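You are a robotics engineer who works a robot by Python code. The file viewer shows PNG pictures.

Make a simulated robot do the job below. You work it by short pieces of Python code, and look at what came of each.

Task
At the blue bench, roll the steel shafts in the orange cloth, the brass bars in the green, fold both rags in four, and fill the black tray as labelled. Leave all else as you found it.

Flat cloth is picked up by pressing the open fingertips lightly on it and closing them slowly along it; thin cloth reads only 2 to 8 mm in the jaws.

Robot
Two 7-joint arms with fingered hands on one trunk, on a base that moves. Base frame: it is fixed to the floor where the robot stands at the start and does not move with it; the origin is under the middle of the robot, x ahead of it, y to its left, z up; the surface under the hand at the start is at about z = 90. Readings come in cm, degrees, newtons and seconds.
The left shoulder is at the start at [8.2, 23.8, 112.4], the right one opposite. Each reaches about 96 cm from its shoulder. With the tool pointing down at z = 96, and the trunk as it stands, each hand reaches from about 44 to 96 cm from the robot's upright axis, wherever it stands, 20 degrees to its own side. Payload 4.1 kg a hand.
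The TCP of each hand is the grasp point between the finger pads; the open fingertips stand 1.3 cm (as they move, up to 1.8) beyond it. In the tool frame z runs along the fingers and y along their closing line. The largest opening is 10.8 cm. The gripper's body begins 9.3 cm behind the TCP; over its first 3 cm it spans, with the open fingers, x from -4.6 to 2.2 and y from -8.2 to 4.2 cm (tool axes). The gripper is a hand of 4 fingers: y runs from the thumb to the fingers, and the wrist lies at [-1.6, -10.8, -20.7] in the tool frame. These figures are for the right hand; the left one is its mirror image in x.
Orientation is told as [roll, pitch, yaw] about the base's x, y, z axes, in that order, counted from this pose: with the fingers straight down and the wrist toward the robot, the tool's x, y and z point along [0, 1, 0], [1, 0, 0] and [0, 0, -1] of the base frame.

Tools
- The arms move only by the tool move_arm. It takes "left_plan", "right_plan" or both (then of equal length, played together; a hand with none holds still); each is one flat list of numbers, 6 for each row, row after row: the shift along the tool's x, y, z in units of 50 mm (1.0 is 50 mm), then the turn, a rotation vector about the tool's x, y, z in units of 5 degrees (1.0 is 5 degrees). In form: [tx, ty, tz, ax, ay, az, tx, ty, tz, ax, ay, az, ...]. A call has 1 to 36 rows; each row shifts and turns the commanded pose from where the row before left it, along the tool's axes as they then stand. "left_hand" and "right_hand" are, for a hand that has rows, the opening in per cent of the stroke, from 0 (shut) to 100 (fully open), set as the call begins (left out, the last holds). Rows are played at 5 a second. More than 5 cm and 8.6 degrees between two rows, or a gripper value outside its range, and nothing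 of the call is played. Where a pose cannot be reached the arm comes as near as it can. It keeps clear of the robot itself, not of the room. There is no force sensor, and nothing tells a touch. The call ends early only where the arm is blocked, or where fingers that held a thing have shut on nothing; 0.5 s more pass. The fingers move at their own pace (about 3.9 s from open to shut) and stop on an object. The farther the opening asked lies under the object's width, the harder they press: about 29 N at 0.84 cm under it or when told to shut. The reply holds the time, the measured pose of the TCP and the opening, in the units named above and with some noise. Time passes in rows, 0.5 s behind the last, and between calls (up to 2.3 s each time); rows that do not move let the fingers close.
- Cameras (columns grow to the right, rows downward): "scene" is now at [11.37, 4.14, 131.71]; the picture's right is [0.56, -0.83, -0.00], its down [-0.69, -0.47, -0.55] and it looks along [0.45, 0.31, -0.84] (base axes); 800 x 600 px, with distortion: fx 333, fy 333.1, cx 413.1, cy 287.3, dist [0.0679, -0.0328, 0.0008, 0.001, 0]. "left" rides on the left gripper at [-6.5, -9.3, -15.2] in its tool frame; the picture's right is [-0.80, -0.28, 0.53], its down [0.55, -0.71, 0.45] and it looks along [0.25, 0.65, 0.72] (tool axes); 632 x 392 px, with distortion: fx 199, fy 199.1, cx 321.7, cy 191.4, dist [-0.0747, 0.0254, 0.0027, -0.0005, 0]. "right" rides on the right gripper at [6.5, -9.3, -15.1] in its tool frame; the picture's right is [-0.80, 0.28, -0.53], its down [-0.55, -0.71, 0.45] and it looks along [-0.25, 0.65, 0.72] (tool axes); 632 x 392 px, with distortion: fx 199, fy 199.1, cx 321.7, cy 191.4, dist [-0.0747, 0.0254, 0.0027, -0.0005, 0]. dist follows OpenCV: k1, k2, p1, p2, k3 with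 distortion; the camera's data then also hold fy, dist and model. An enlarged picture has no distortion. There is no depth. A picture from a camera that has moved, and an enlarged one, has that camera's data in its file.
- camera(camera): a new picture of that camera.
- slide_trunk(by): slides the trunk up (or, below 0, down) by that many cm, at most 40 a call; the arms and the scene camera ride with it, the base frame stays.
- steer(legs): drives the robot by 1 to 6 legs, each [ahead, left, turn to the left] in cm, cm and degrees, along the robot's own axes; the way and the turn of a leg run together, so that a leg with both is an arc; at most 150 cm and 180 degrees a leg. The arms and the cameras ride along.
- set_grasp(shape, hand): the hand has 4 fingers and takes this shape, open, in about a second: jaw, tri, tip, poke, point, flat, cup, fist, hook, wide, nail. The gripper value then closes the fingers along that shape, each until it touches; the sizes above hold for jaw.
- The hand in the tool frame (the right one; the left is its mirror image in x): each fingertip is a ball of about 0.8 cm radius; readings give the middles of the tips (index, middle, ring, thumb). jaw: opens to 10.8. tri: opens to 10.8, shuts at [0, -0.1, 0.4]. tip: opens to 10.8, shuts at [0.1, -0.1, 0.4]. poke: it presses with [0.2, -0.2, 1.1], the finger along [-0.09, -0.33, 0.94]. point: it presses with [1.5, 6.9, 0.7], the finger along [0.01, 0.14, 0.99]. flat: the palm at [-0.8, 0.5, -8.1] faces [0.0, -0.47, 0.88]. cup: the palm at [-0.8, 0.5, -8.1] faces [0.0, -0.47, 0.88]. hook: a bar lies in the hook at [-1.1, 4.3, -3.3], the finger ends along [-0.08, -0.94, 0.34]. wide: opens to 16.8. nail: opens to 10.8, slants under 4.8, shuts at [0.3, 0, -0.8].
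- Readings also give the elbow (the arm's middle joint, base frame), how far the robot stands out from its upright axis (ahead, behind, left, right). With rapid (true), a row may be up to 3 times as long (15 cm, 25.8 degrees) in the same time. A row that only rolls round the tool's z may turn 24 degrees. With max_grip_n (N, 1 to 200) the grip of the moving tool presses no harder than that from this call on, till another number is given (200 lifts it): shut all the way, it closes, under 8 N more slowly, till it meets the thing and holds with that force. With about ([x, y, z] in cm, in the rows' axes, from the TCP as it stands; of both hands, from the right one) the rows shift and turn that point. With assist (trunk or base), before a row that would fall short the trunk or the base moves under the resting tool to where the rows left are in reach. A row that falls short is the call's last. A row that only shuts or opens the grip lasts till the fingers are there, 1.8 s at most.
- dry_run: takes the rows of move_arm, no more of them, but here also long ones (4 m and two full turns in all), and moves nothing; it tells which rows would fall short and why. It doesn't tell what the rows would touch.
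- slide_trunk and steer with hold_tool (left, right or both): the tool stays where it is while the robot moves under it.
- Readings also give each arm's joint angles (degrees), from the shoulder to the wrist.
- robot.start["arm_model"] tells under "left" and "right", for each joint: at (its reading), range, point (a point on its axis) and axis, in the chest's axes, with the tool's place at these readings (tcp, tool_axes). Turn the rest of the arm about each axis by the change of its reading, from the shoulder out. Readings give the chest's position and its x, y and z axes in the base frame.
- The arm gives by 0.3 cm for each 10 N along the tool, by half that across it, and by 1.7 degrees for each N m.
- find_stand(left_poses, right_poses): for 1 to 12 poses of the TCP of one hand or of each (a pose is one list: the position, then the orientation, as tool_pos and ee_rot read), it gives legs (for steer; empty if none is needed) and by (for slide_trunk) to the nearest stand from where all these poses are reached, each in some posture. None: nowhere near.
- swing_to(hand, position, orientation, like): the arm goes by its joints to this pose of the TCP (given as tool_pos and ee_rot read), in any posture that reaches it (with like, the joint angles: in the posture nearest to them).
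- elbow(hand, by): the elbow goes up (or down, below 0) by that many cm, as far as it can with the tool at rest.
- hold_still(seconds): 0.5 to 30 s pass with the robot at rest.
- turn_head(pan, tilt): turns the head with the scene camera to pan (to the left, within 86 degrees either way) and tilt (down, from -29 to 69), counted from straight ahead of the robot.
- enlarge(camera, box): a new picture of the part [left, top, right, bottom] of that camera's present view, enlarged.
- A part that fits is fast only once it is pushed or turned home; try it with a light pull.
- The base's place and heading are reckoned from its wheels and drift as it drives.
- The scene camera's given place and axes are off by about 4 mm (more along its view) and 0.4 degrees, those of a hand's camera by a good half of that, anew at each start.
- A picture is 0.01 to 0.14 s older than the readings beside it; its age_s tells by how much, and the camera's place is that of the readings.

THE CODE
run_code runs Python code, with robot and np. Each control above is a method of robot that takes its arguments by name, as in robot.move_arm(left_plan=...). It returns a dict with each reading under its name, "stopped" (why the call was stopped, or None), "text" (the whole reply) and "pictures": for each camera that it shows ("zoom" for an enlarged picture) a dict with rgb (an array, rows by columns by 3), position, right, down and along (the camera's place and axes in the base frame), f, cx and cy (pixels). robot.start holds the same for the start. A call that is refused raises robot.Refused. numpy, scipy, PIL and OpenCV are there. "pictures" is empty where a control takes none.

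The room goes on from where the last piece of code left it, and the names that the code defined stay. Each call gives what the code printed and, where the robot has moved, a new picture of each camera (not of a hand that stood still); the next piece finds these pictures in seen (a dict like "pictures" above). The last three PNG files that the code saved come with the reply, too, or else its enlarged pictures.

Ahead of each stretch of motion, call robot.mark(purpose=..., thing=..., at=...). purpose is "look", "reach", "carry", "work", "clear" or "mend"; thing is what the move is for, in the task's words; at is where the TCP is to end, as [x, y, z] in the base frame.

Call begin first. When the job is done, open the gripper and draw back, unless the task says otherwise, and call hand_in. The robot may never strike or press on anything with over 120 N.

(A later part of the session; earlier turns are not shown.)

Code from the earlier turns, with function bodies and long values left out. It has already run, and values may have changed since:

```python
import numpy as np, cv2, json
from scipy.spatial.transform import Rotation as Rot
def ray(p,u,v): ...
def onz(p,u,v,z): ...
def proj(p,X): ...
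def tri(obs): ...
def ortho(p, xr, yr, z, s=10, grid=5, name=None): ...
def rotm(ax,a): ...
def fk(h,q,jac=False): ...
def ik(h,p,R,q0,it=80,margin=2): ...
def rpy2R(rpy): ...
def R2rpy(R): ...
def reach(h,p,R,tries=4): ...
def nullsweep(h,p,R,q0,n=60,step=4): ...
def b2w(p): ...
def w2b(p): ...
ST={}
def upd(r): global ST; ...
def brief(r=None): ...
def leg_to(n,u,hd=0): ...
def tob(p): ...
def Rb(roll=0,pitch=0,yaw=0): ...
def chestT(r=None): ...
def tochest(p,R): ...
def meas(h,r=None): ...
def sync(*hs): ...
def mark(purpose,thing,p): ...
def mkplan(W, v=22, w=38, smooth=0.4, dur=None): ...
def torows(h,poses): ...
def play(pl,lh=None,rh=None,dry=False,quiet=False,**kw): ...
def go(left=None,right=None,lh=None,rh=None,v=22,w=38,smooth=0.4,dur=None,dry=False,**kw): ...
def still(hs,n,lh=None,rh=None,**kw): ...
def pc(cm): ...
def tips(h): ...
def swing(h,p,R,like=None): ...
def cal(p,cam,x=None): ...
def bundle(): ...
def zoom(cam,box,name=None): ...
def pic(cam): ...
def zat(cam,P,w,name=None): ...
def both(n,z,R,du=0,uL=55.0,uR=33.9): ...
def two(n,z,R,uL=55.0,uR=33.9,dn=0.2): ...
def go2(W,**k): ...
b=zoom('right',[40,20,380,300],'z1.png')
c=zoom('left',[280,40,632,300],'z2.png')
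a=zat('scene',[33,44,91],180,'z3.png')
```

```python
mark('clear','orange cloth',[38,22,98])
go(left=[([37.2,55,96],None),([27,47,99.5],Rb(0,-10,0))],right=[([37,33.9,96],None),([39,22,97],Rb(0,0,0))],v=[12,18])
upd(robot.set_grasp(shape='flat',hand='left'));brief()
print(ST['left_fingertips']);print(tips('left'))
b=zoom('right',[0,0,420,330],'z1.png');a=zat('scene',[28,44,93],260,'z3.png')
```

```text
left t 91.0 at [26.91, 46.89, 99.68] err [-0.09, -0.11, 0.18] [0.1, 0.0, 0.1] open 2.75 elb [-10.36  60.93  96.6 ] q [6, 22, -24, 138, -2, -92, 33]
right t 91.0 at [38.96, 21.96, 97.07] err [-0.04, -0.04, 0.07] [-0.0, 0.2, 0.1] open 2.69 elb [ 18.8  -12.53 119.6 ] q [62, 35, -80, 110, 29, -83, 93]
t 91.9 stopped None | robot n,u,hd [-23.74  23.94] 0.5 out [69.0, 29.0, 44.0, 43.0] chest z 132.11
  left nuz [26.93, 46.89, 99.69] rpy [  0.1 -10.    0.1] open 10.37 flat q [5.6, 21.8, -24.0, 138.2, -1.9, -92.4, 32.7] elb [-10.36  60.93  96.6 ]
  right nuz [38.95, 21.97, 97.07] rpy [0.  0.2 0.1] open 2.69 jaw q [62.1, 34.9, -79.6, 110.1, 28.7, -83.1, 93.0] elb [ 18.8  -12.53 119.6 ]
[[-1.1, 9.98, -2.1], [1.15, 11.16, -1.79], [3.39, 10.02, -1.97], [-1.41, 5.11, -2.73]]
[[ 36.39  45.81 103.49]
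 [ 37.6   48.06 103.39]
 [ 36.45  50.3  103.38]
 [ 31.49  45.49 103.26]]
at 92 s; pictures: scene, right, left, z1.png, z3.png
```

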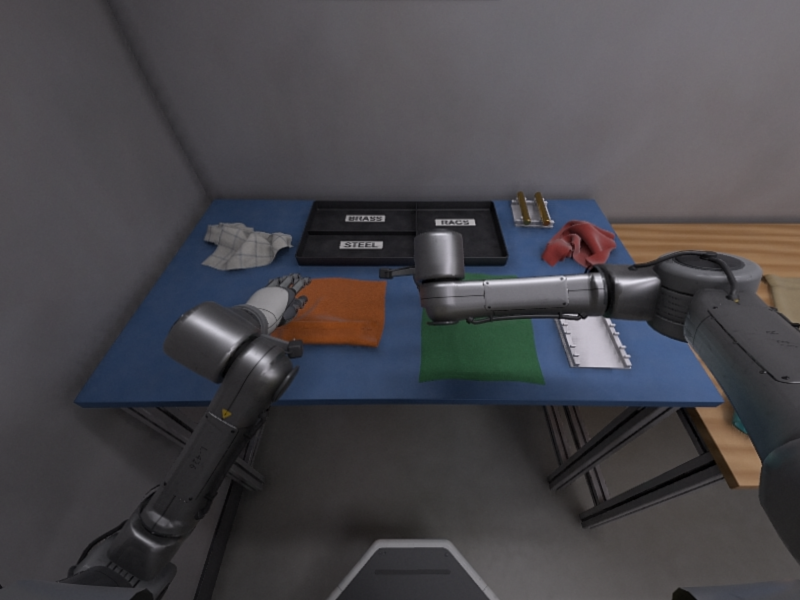

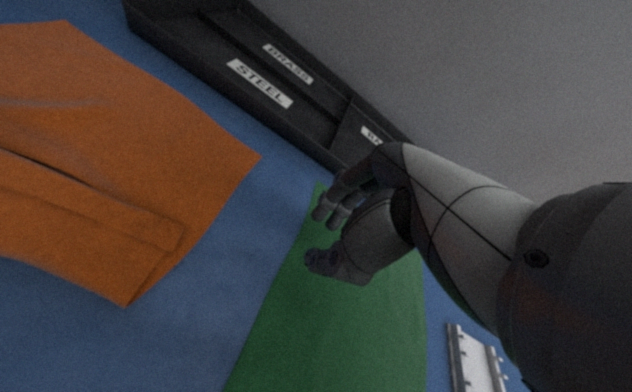

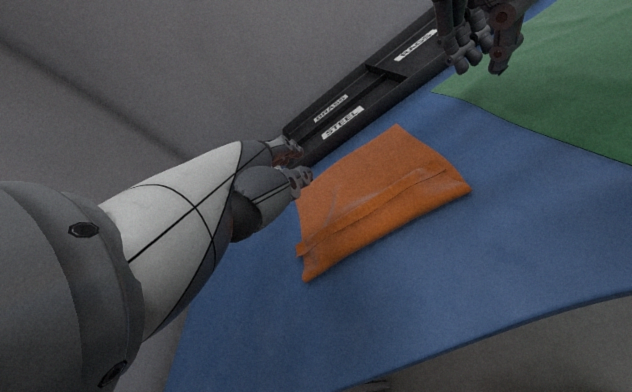

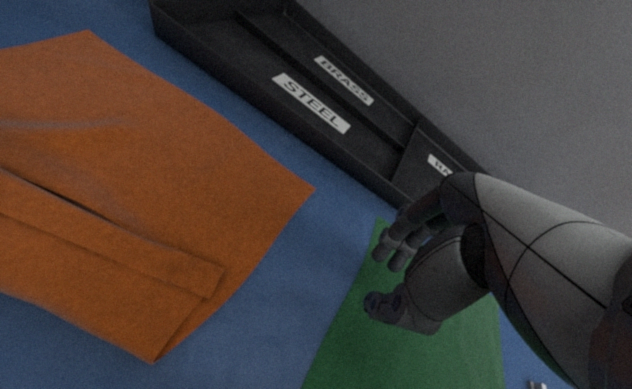

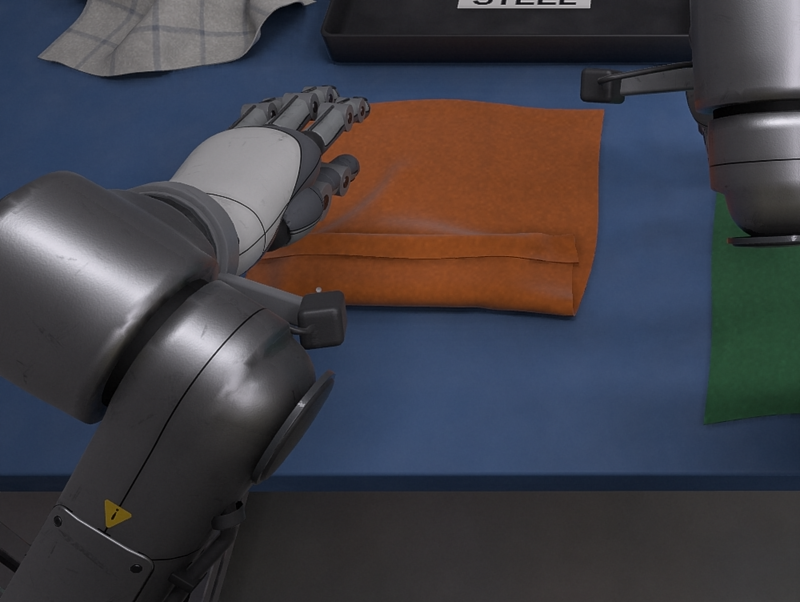

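```python
for uv in[(400,307),(480,309),(400,232),(400,254)]: print(uv,onz(a,*uv,90.9),onz(a,*uv,91.9))
FT=np.array([[-1.1, 9.98, -2.1], [1.15, 11.16, -1.79], [3.39, 10.02, -1.97], [-1.41, 5.11, -2.73]])
REF=np.array([1.15,10.0,-2.03])   # between index and ring tips (left hand)
def flatpose(n,u,z,pitch=-8,yaw=0):
    R=Rb(0,pitch,yaw);return (np.array([n,u,z])-R@REF,R)
mark('reach','orange cloth with the steel shafts',flatpose(29.6,44.5,92.45)[0])
go(left=[flatpose(29.6,44.5,95),flatpose(29.6,44.5,92.45)],v=[18,5])
print(tips('left'),ST['left_fingertips'])
b=zoom('left',[240,100,560,330],'z1.png')
mark('work','roll the steel shafts in the orange cloth',flatpose(34.6,44.5,92.45)[0])
go(left=[flatpose(34.6,44.5,92.45)],v=4)
print(tips('left'),ST['left_fingertips'])
b=zoom('right',[0,30,300,330],'z2.png');a=zat('scene',[33,44,92],180,'z3.png')
```

```text
(400, 307) [28.9  44.23 90.9 ] [28.27 43.91 91.9 ]
(480, 309) [28.78 38.64 90.9 ] [28.16 38.41 91.9 ]
(400, 232) [35.33 45.46 90.9 ] [34.6  45.12 91.9 ]
(400, 254) [33.36 45.08 90.9 ] [32.67 44.75 91.9 ]
left t 94.0 at [19.9, 43.22, 89.2] err [-0.08, -0.13, 0.15] [0.2, -0.2, 0.3] open 0.0 elb [-21.86  58.69  95.5 ] q [-10, 19, -35, 133, -17, -76, 36]
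[[29.85 42.   93.17]
 [30.97 44.45 93.  ]
 [29.91 46.79 93.34]
 [24.82 41.78 92.88]] [[-1.26, 10.41, -2.52], [1.18, 11.51, -2.18], [3.53, 10.52, -2.65], [-1.45, 5.39, -2.95]]
left t 96.0 at [24.97, 43.27, 89.24] err [-0.01, -0.08, 0.19] [0.2, -0.2, 0.2] open 0.0 elb [-16.83  58.36  95.1 ] q [-3, 18, -32, 127, -12, -77, 36]
[[34.91 42.03 93.21]
 [36.04 44.48 93.04]
 [34.99 46.82 93.38]
 [29.89 41.82 92.92]] [[-1.26, 10.41, -2.52], [1.18, 11.51, -2.18], [3.53, 10.52, -2.65], [-1.45, 5.39, -2.95]]
at 96 s; pictures: scene, left, z1.png, z2.png, z3.png
```

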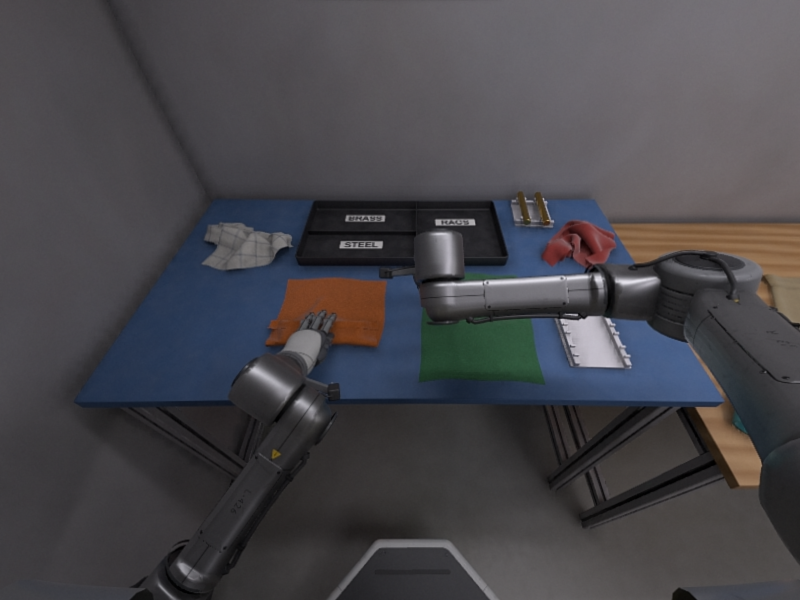

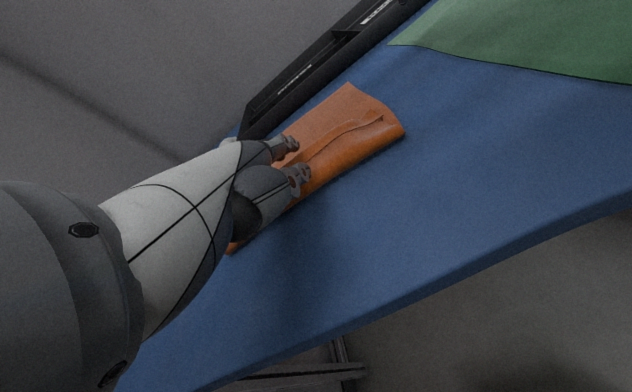

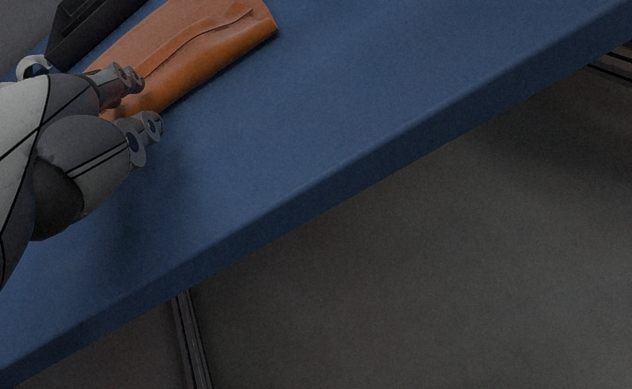

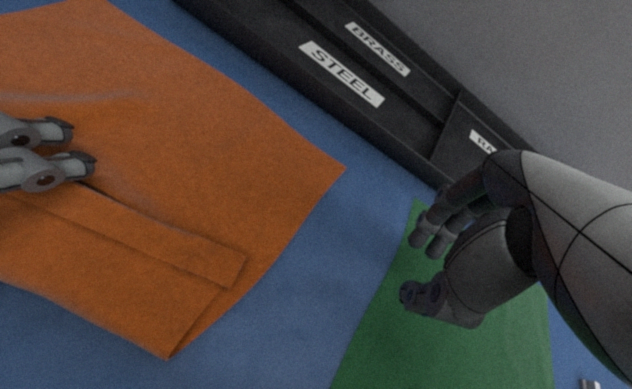

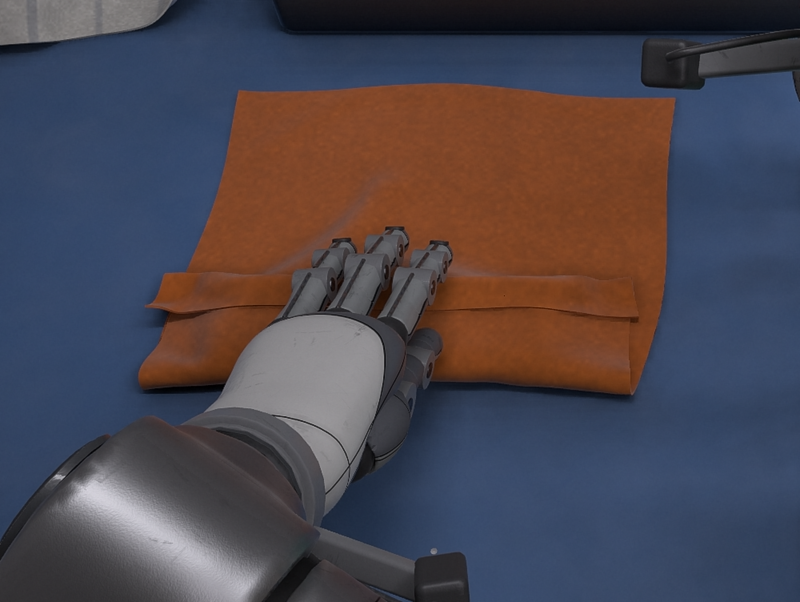

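```python
REF=np.array([1.15,10.42,-2.53])
mark('mend','orange cloth with the steel shafts, set the fingers on',flatpose(29.4,44.5,92.35,-4)[0])
go(left=[flatpose(32,44.5,93.7,-5),flatpose(29.4,44.5,93.7,-4),flatpose(29.4,44.5,92.35,-4)],v=[12,12,4])
print(tips('left'),ST['left_fingertips'])
mark('work','roll the steel shafts in the orange cloth',flatpose(34.4,44.5,92.35,-4)[0])
go(left=[flatpose(34.4,44.5,92.35,-4)],v=4)
print(tips('left'),ST['left_fingertips'])
b=zoom('right',[0,30,300,330],'z2.png');a=zat('scene',[33,44,92],180,'z3.png');c=zoom('left',[220,60,440,260],'z1.png')
```

```text
left t 98.0 at [19.17, 43.26, 89.28] err [-0.02, -0.09, 0.18] [0.0, -0.4, 0.1] open 0.0 elb [-21.    58.42  95.3 ] q [-9, 18, -34, 134, -14, -82, 35]
[[29.35 42.02 92.59]
 [30.46 44.39 92.37]
 [29.44 46.81 92.73]
 [24.32 41.82 92.63]] [[-1.26, 10.41, -2.52], [1.11, 11.5, -2.21], [3.53, 10.52, -2.65], [-1.45, 5.39, -2.95]]
left t 100.3 at [24.12, 43.27, 89.32] err [-0.06, -0.08, 0.22] [0.1, -0.6, 0.1] open 0.0 elb [-16.1   58.34  95.1 ] q [-2, 18, -31, 128, -9, -82, 35]
[[34.29 42.02 92.66]
 [35.3  44.41 92.3 ]
 [34.38 46.81 92.81]
 [29.26 41.82 92.69]] [[-1.26, 10.41, -2.52], [1.12, 11.39, -2.07], [3.53, 10.52, -2.65], [-1.45, 5.39, -2.95]]
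at 101 s; pictures: scene, left, z2.png, z3.png, z1.png
```

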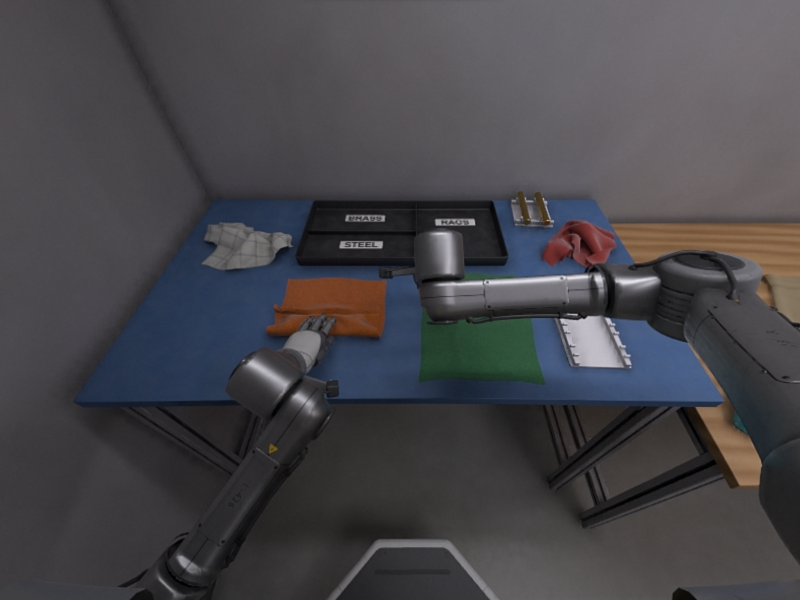

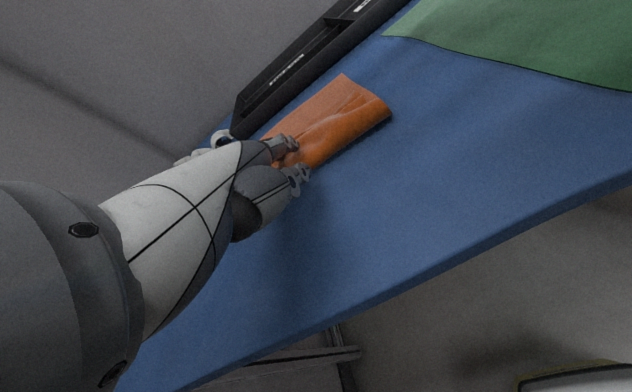

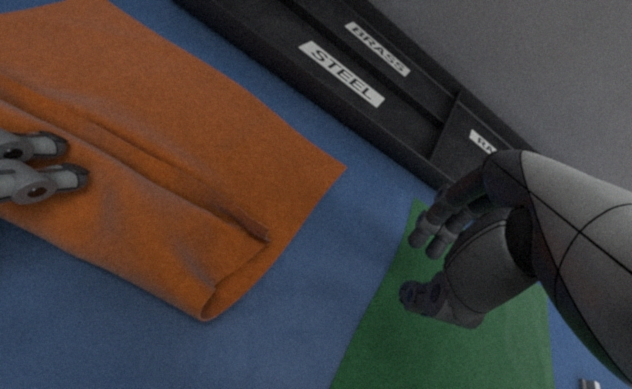

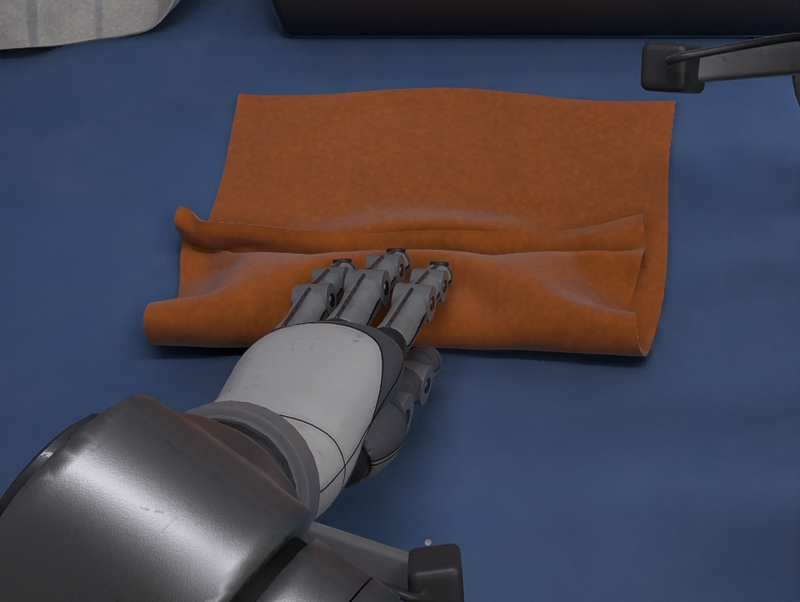

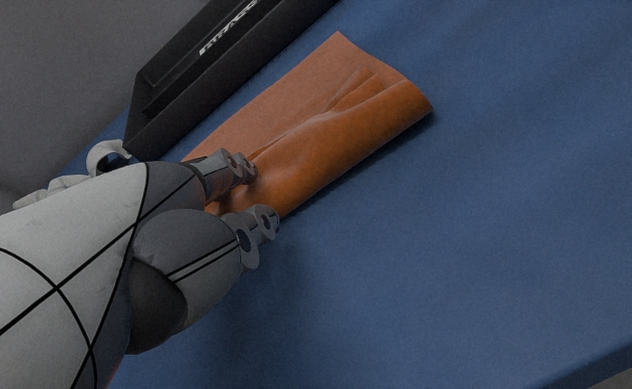

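```python
a1=zat('scene',[37,35,91],90,'z1.png');a2=zat('scene',[37,53,91],90,'z2.png');b=zat('right',[36,35,91],170,'z3.png')
```

```text
at 101 s; pictures: z1.png, z2.png, z3.png
```

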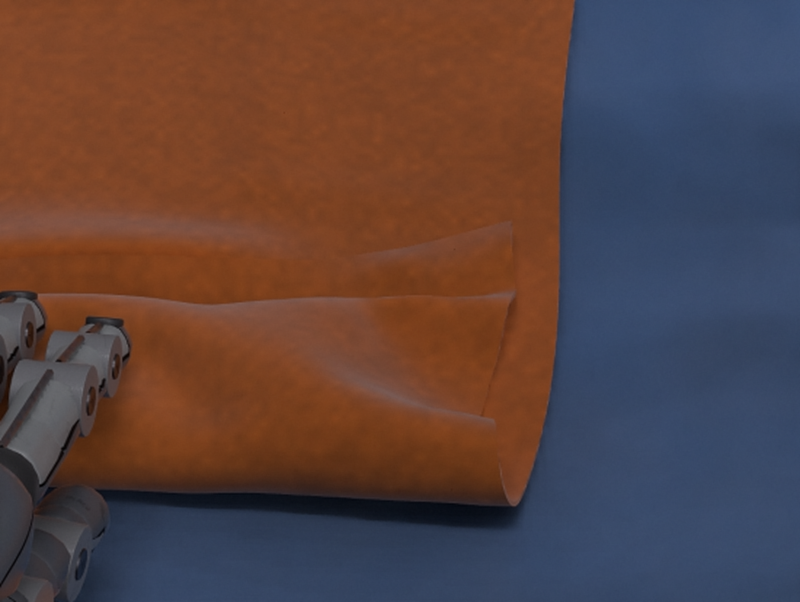

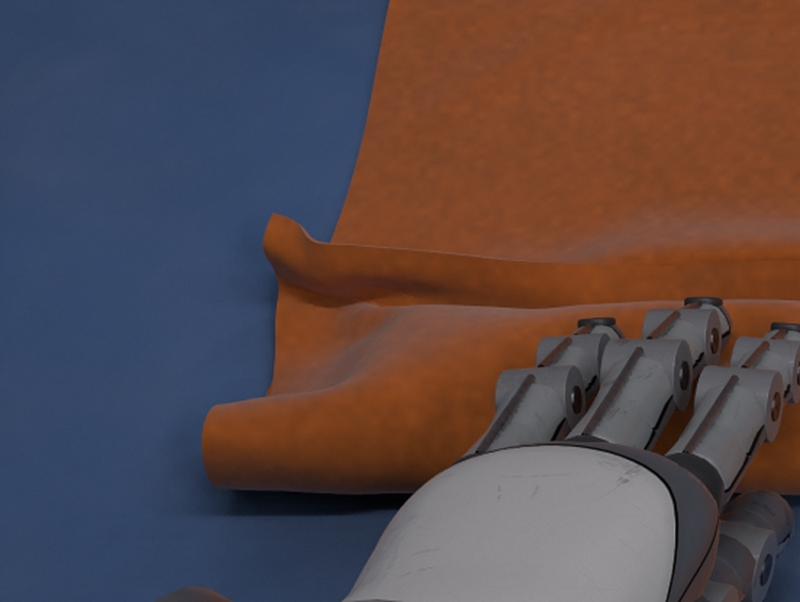

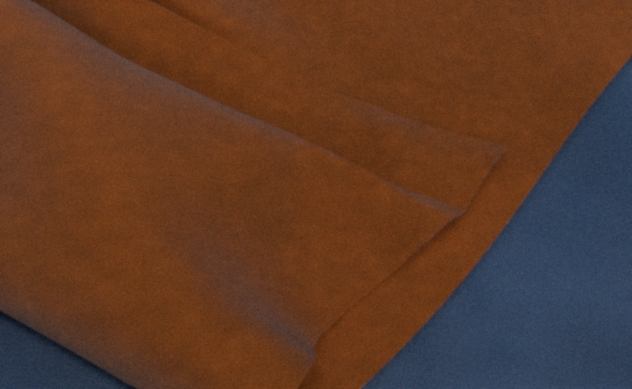

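```python
mark('work','roll the steel shafts in the orange cloth',flatpose(38.9,44.5,91.95,-4)[0])
go(left=[flatpose(36.4,44.5,92.3,-4),flatpose(38.9,44.5,91.95,-4)],v=4)
print(tips('left'),ST['left_fingertips'])
b=zoom('right',[0,30,300,330],'z2.png');a=zat('scene',[37,44,92],160,'z3.png');c=zoom('left',[220,60,440,260],'z1.png')
```

```text
left t 103.0 at [28.67, 43.25, 88.98] err [-0.01, -0.1, 0.28] [-0.1, -0.3, 0.1] open 0.0 elb [-11.95  57.87  95.3 ] q [3, 17, -29, 122, -6, -81, 34]
[[38.87 42.01 92.28]
 [39.59 44.45 91.39]
 [38.96 46.8  92.41]
 [33.86 41.74 92.58]] [[-1.26, 10.41, -2.52], [1.18, 11.07, -1.59], [3.53, 10.52, -2.65], [-1.52, 5.44, -3.2]]
at 103 s; pictures: scene, left, z2.png, z3.png, z1.png
```

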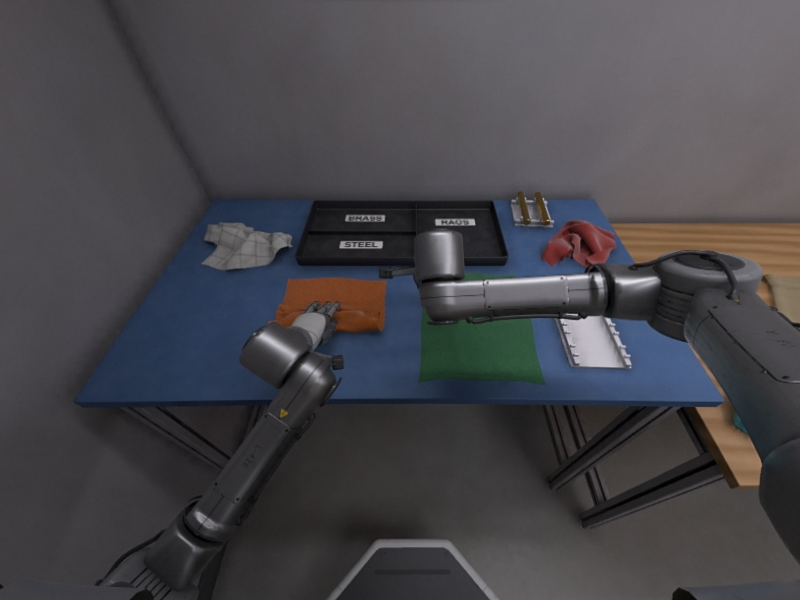

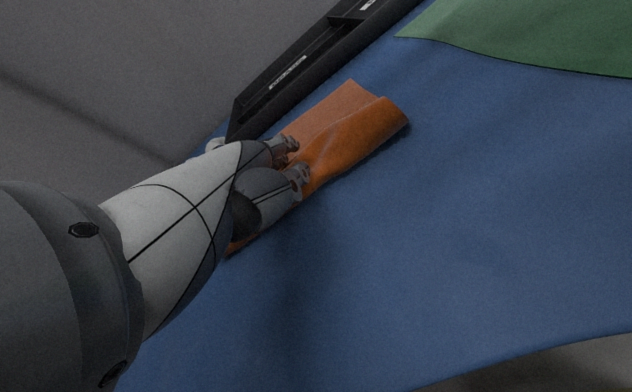

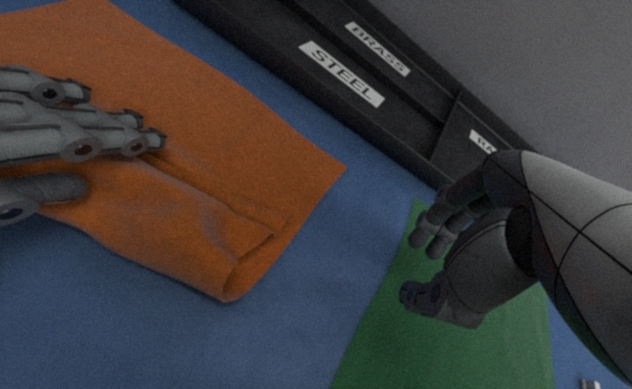

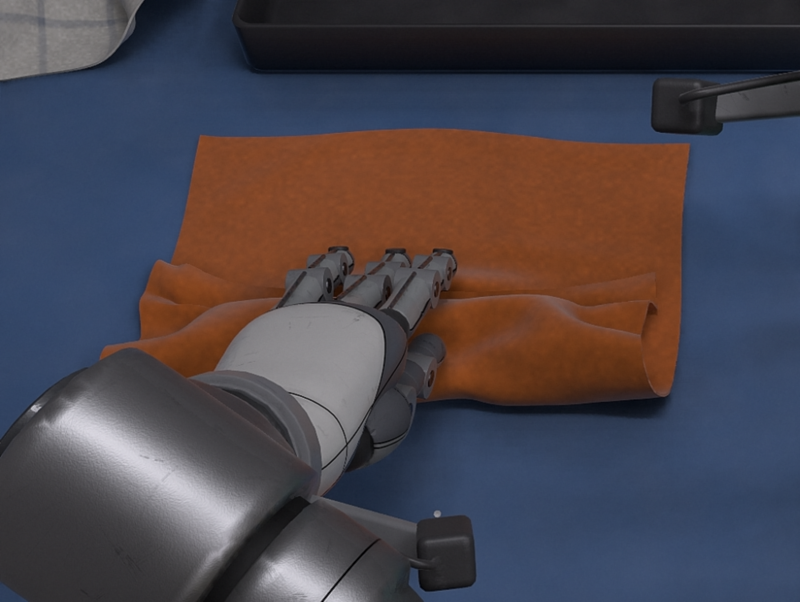

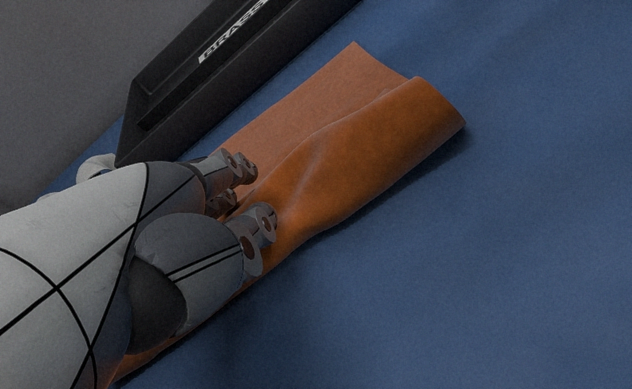

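```python
mark('work','roll the steel shafts in the orange cloth, next stroke',flatpose(31,44.5,95,-4)[0])
go(left=[flatpose(39.2,44.5,94.6,-4),flatpose(31,44.5,95,-4)],v=[8,14])
print(tips('left'),ST['left_fingertips'])
b=zoom('right',[0,30,300,330],'z2.png');a=zat('scene',[37,44,92],160,'z3.png');c=zoom('left',[220,60,440,260],'z1.png')
```

```text
left t 104.8 at [20.74, 43.18, 91.95] err [-0.04, -0.17, 0.2] [0.0, -0.3, 0.1] open 0.0 elb [-17.75  58.44  95.1 ] q [-5, 18, -33, 136, -11, -88, 34]
[[30.94 41.94 95.24]
 [31.66 44.38 94.37]
 [31.03 46.73 95.38]
 [25.84 41.82 95.33]] [[-1.26, 10.41, -2.52], [1.18, 11.07, -1.59], [3.53, 10.52, -2.65], [-1.37, 5.33, -2.99]]
at 106 s; pictures: scene, left, z2.png, z3.png, z1.png
```

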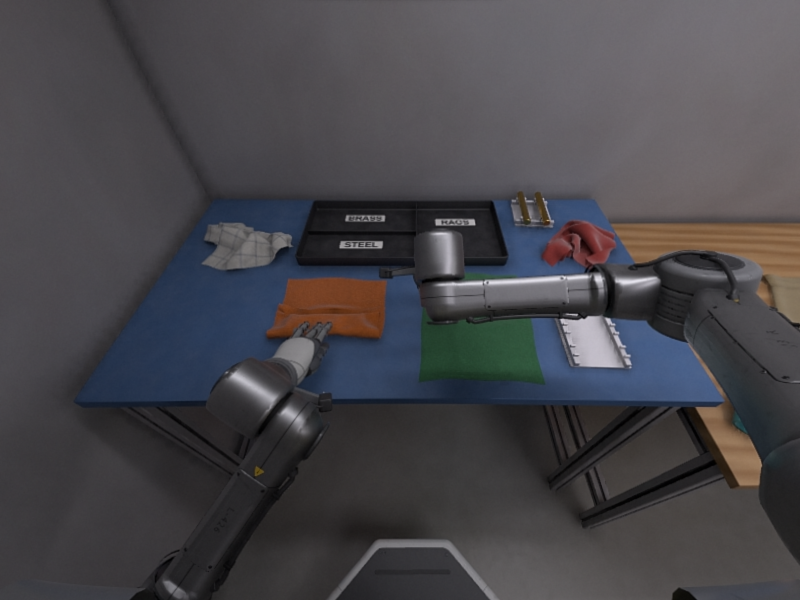

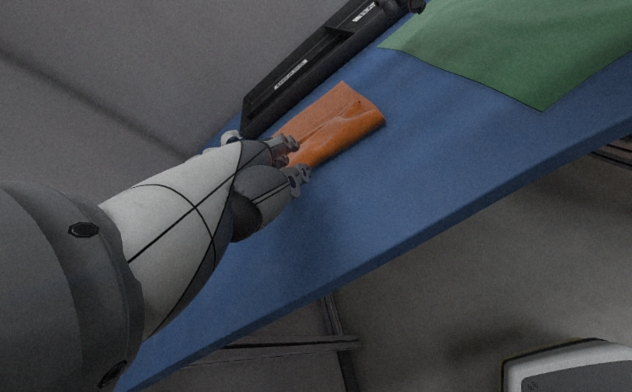

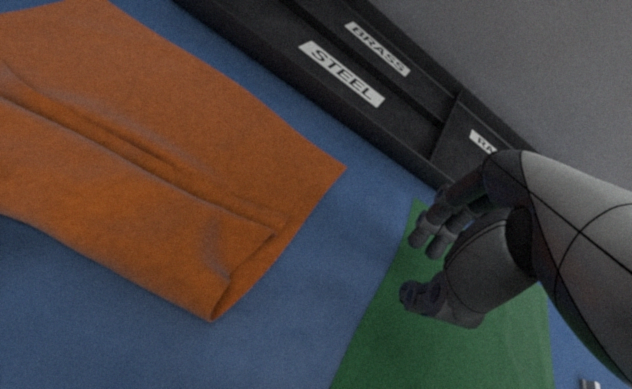

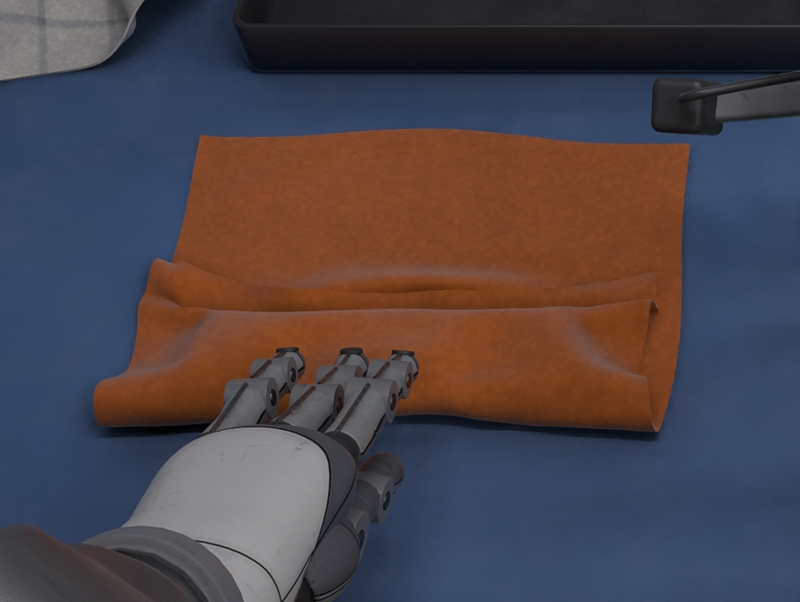

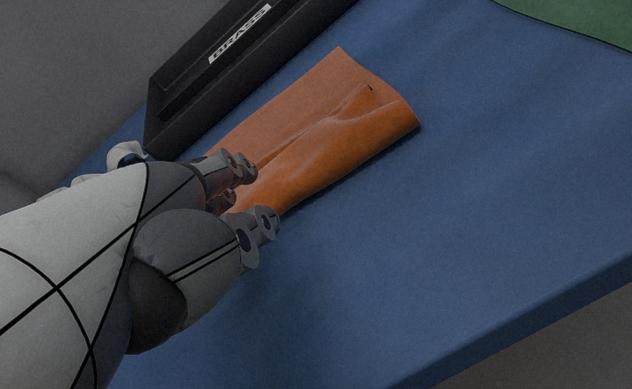

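```python
for uv in[(430,417),(430,308),(430,291),(430,268),(430,128),(200,136),(689,144)]: print(uv,onz(a,*uv,90.2),onz(a,*uv,91),onz(a,*uv,91.8))
RING=np.array([3.53,10.52,-2.65])
def chop(n,u,z,slope=5,roll=55):
    R=Rot.from_euler('y',slope,degrees=True).as_matrix()@Rot.from_euler('x',-roll,degrees=True).as_matrix()@Rb(0,-28,0)
    return (np.array([n,u,z])-R@RING,R)
Wp=[chop(40,44.3,97,28,40),chop(43.5,44.3,93,28,50),chop(43.5,44.3,90.7,28,50),chop(45.5,44.3,90.7,28,50),chop(45,44.3,95,20,55),chop(35.7,44.3,95),chop(35.7,44.3,92.2),chop(47.7,44.3,91.3)]
go(left=Wp,dry=True)
q=np.array(ST['left_joint angles'])
C,o=chestT()
for p,R in Wp:
    q,e=ik('left',*tochest(p,R),q);P=fk('left',q)[2]@C.T+o
    print(np.round(q),round(e,2),'elbow',P[3],'wrist',P[5],P[6],'thumb',p+R@[-1.45,5.39,-2.95],'cam',p+R@[-6.5,-9.3,-15.2])
```

```text
(430, 417) [31.79 41.83 90.2 ] [31.25 41.61 91.  ] [30.72 41.38 91.8 ]
(430, 308) [37.89 42.83 90.2 ] [37.28 42.59 91.  ] [36.67 42.35 91.8 ]
(430, 291) [38.9 43.  90.2] [38.28 42.76 91.  ] [37.65 42.52 91.8 ]
(430, 268) [40.3  43.23 90.2 ] [39.66 42.98 91.  ] [39.02 42.74 91.8 ]
(430, 128) [49.57 44.75 90.2 ] [48.81 44.48 91.  ] [48.05 44.22 91.8 ]
(200, 136) [48.91 56.49 90.2 ] [48.16 56.08 91.  ] [47.41 55.67 91.8 ]
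(689, 144) [48.54 31.28 90.2 ] [47.79 31.19 91.  ] [47.04 31.1  91.8 ]
17 rows: every row is in reach
left fingertips at the last pose, as now bent (base frame): [[33.2, 53.9, 95.4], [33.8, 54.9, 92.8], [32.2, 56.5, 91.5], [29.2, 50.8, 94.7]]
[  8.   3. -13. 127.   9. -89.  51.] 0.0 elbow [-8.46 48.87 94.61] wrist [ 18.58  46.64 114.91] [ 22.15  45.14 110.99] thumb [ 36.61  39.11 100.57] cam [ 23.01  37.76 114.88]
[  9.  -0.  -9. 118.  12. -79.  53.] 0.0 elbow [-8.17 47.2  94.67] wrist [ 21.85  47.6  110.48] [ 25.55  45.82 106.81] thumb [40.52 39.46 97.34] cam [ 26.99  39.21 111.77]
[  7.  -0.  -9. 115.  12. -75.  52.] 0.0 elbow [-9.18 47.16 94.45] wrist [ 21.85  47.6  108.17] [ 25.55  45.82 104.51] thumb [40.52 39.46 95.04] cam [ 26.99  39.21 109.47]
[ 10.   0.  -8. 112.  13. -74.  52.] 0.0 elbow [-7.36 47.3  94.85] wrist [ 23.85  47.6  108.17] [ 27.55  45.82 104.51] thumb [42.52 39.46 95.04] cam [ 28.99  39.21 109.47]
[  6.  -2.  -7. 118.  13. -68.  52.] 0.0 elbow [-9.57 46.31 94.41] wrist [ 21.02  48.05 109.  ] [ 25.25  46.14 106.04] thumb [41.59 39.69 99.28] cam [ 26.18  40.   111.68]
[-15.  -2. -14. 127.  16. -44.  40.] 0.0 elbow [-24.02  45.92  94.33] wrist [  8.92  48.05 102.32] [ 13.77  46.14 100.55] thumb [31.3  39.69 98.25] cam [ 13.2   40.   106.24]
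[-16.  -1. -14. 123.  18. -40.  38.] 0.0 elbow [-24.63  46.33  94.43] wrist [ 8.92 48.05 99.52] [13.77 46.14 97.75] thumb [31.3  39.69 95.45] cam [ 13.2   40.   103.44]
[  2.  -1.  -8. 106.  20. -38.  39.] 0.0 elbow [-12.73  46.75  93.93] wrist [20.92 48.05 98.62] [25.77 46.14 96.85] thumb [43.3  39.69 94.55] cam [ 25.2   40.   102.54]
at 107 s; pictures: scene
```

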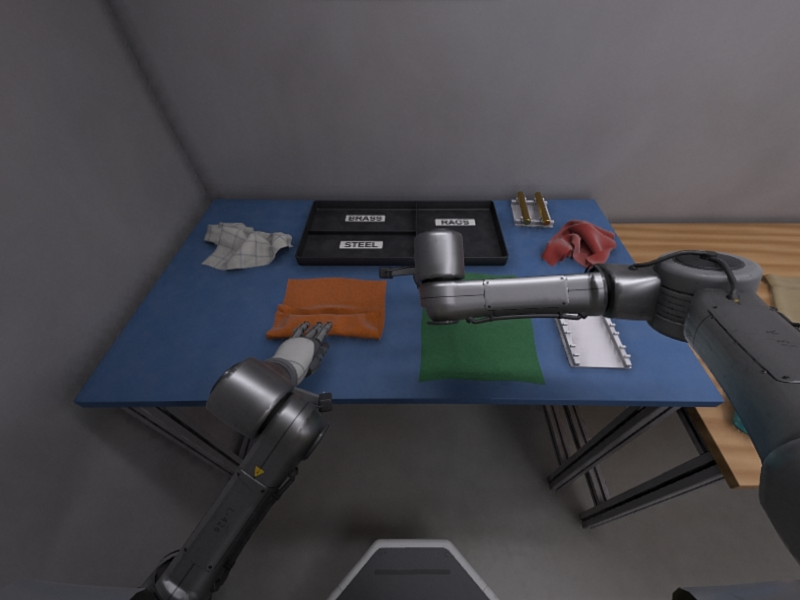

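```python
sync('left')
mark('work','orange cloth, smooth the ruck ahead of the roll',chop(45.3,44.0,90.75,28,50)[0])
go(left=[chop(40,44.0,97,24,40),chop(43.5,44.0,93,28,50),chop(43.5,44.0,90.75,28,50)],lh=100,v=[18,15,5],w=35)
print(tips('left'),ST['left_fingertips'])
go(left=[chop(45.3,44.0,90.75,28,50)],v=3)
print(tips('left'),ST['left_fingertips'])
b=zoom('right',[0,30,300,330],'z2.png');a=zat('scene',[37,44,92],160,'z3.png');c=zoom('left',[200,120,480,340],'z1.png')
```

```text
left t 109.7 at [35.49, 36.17, 92.76] err [0.02, 0.02, -0.02] [0.3, 0.1, -0.3] open 0.0 elb [-8.53 55.75 95.4 ] q [8, 14, -20, 117, 15, -70, 68]
[[45.18 40.76 93.9 ]
 [44.82 41.77 91.34]
 [43.68 43.95 90.75]
 [40.47 39.19 95.06]] [[-1.26, 10.41, -2.52], [1.25, 10.81, -1.4], [3.46, 10.62, -2.6], [-1.37, 5.33, -2.99]]
left t 111.2 at [37.28, 36.2, 92.76] err [0.01, 0.05, -0.02] [0.1, 0.1, -0.0] open 0.0 elb [-7.11 55.61 95.7 ] q [10, 14, -20, 114, 16, -69, 68]
[[46.96 40.83 93.88]
 [46.78 41.92 91.45]
 [45.44 44.   90.72]
 [42.25 39.25 95.05]] [[-1.26, 10.41, -2.52], [1.14, 11.0, -1.52], [3.46, 10.62, -2.6], [-1.37, 5.33, -2.99]]
at 111 s; pictures: scene, left, z2.png, z3.png, z1.png
```

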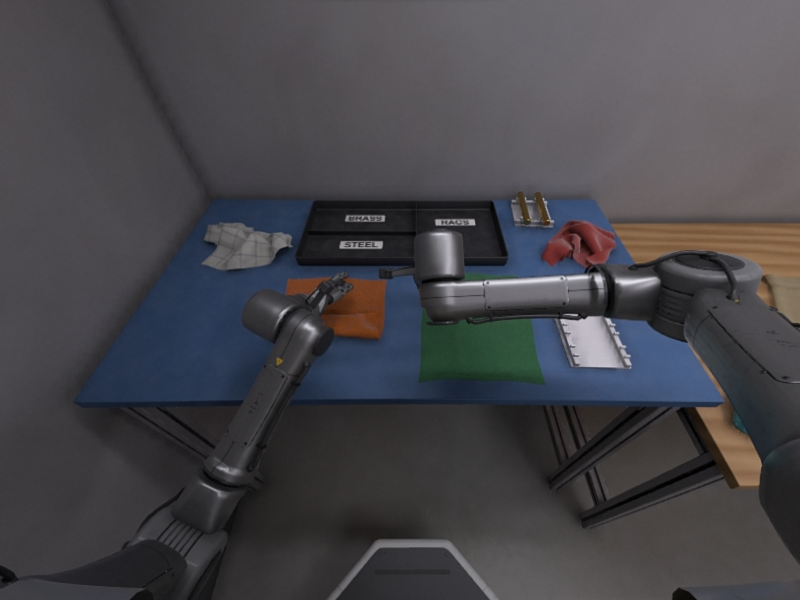

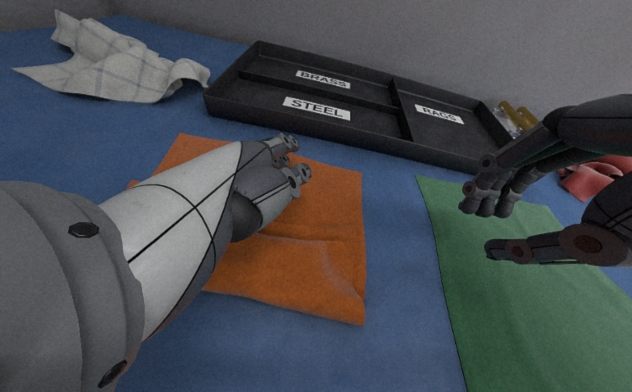

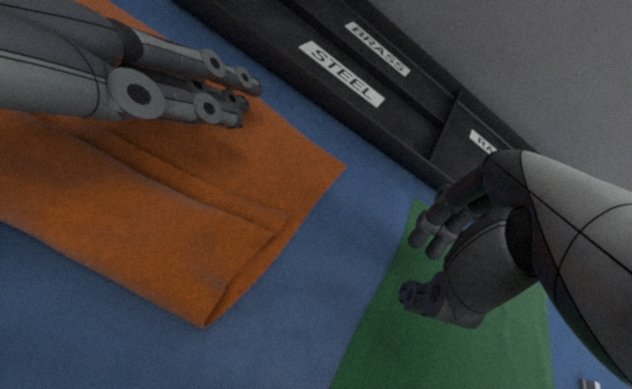

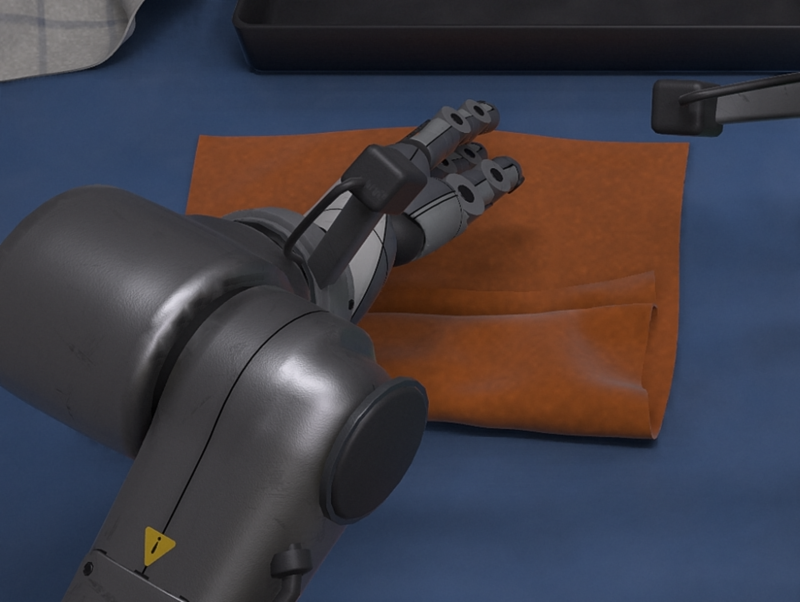

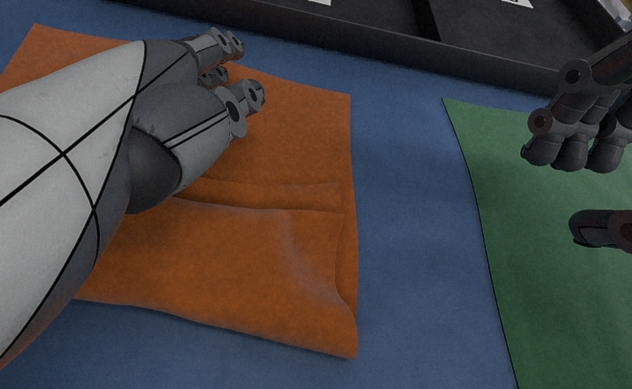

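```python
go(left=[chop(45.3,44.0,90.3,28,50),chop(46.7,44.0,90.3,28,50)],v=[3,3],smooth=0.2)
print(tips('left'),ST['left_fingertips'])
b=zoom('right',[0,30,300,330],'z2.png');a=zat('scene',[37,44,92],160,'z3.png')
```

```text
left t 112.6 at [38.62, 36.25, 92.52] err [-0.05, 0.1, 0.19] [0.7, -0.6, 0.5] open 0.0 elb [-6.15 55.31 95.9 ] q [12, 13, -20, 111, 15, -68, 68]
[[48.24 40.96 93.81]
 [48.16 42.26 91.43]
 [46.67 44.07 90.6 ]
 [43.53 39.33 94.9 ]] [[-1.26, 10.41, -2.52], [1.2, 11.14, -1.66], [3.47, 10.55, -2.5], [-1.37, 5.33, -2.99]]
at 113 s; pictures: scene, left, z2.png, z3.png
```

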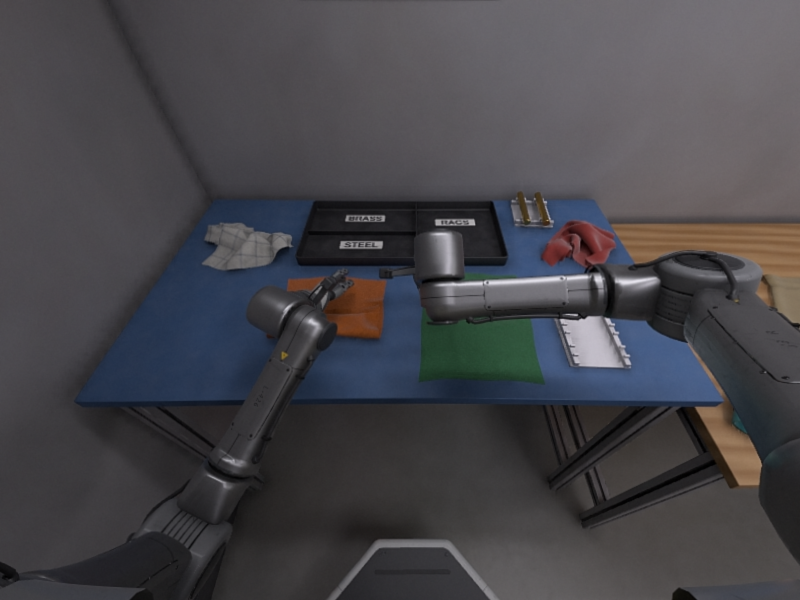

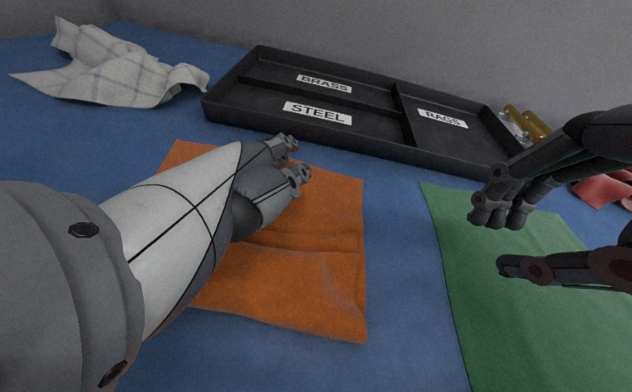

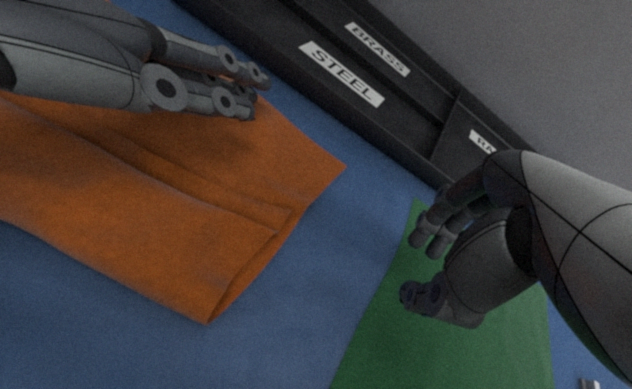

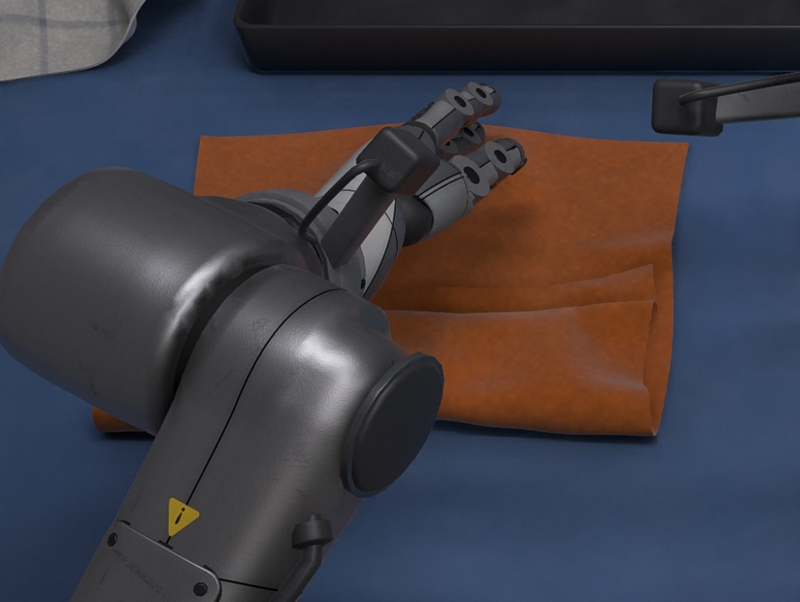

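```python
mark('reach','orange cloth with the steel shafts',chop(36.1,44.3,91.85)[0])
go(left=[chop(46.2,44.1,94.8,24,52),chop(36.1,44.3,94.6),chop(36.1,44.3,91.85)],v=[10,16,5])
print(tips('left')[2],ST['left_fingertips'])
mark('work','roll the steel shafts in the orange cloth',chop(47.1,44.3,91.1)[0])
go(left=[chop(41.6,44.3,91.45)],v=4)
print(tips('left')[2],ST['left_fingertips'])
b=zoom('right',[0,30,300,330],'z2.png');a=zat('scene',[39,44,92],160,'z3.png');c=zoom('left',[200,120,480,340],'z1.png')
```

```text
left t 115.3 at [28.01, 36.33, 91.33] err [0.04, 0.02, 0.06] [0.2, -0.2, -0.0] open 0.0 elb [-23.82  54.8   94.8 ] q [-14, 12, -24, 120, 2, -31, 63]
[36.29 44.34 92.36] [[-1.26, 10.41, -2.52], [1.2, 11.14, -1.66], [3.22, 10.74, -2.82], [-1.37, 5.33, -2.99]]
left t 117.7 at [33.49, 36.41, 91.08] err [0.01, 0.09, 0.21] [0.8, -0.6, 0.1] open 0.0 elb [-18.33  54.64  94.3 ] q [-6, 12, -22, 113, 4, -31, 63]
[41.6  44.29 91.85] [[-1.26, 10.41, -2.52], [1.2, 11.14, -1.66], [3.47, 10.49, -2.56], [-1.37, 5.33, -2.99]]
at 119 s; pictures: scene, left, z2.png, z3.png, z1.png
```

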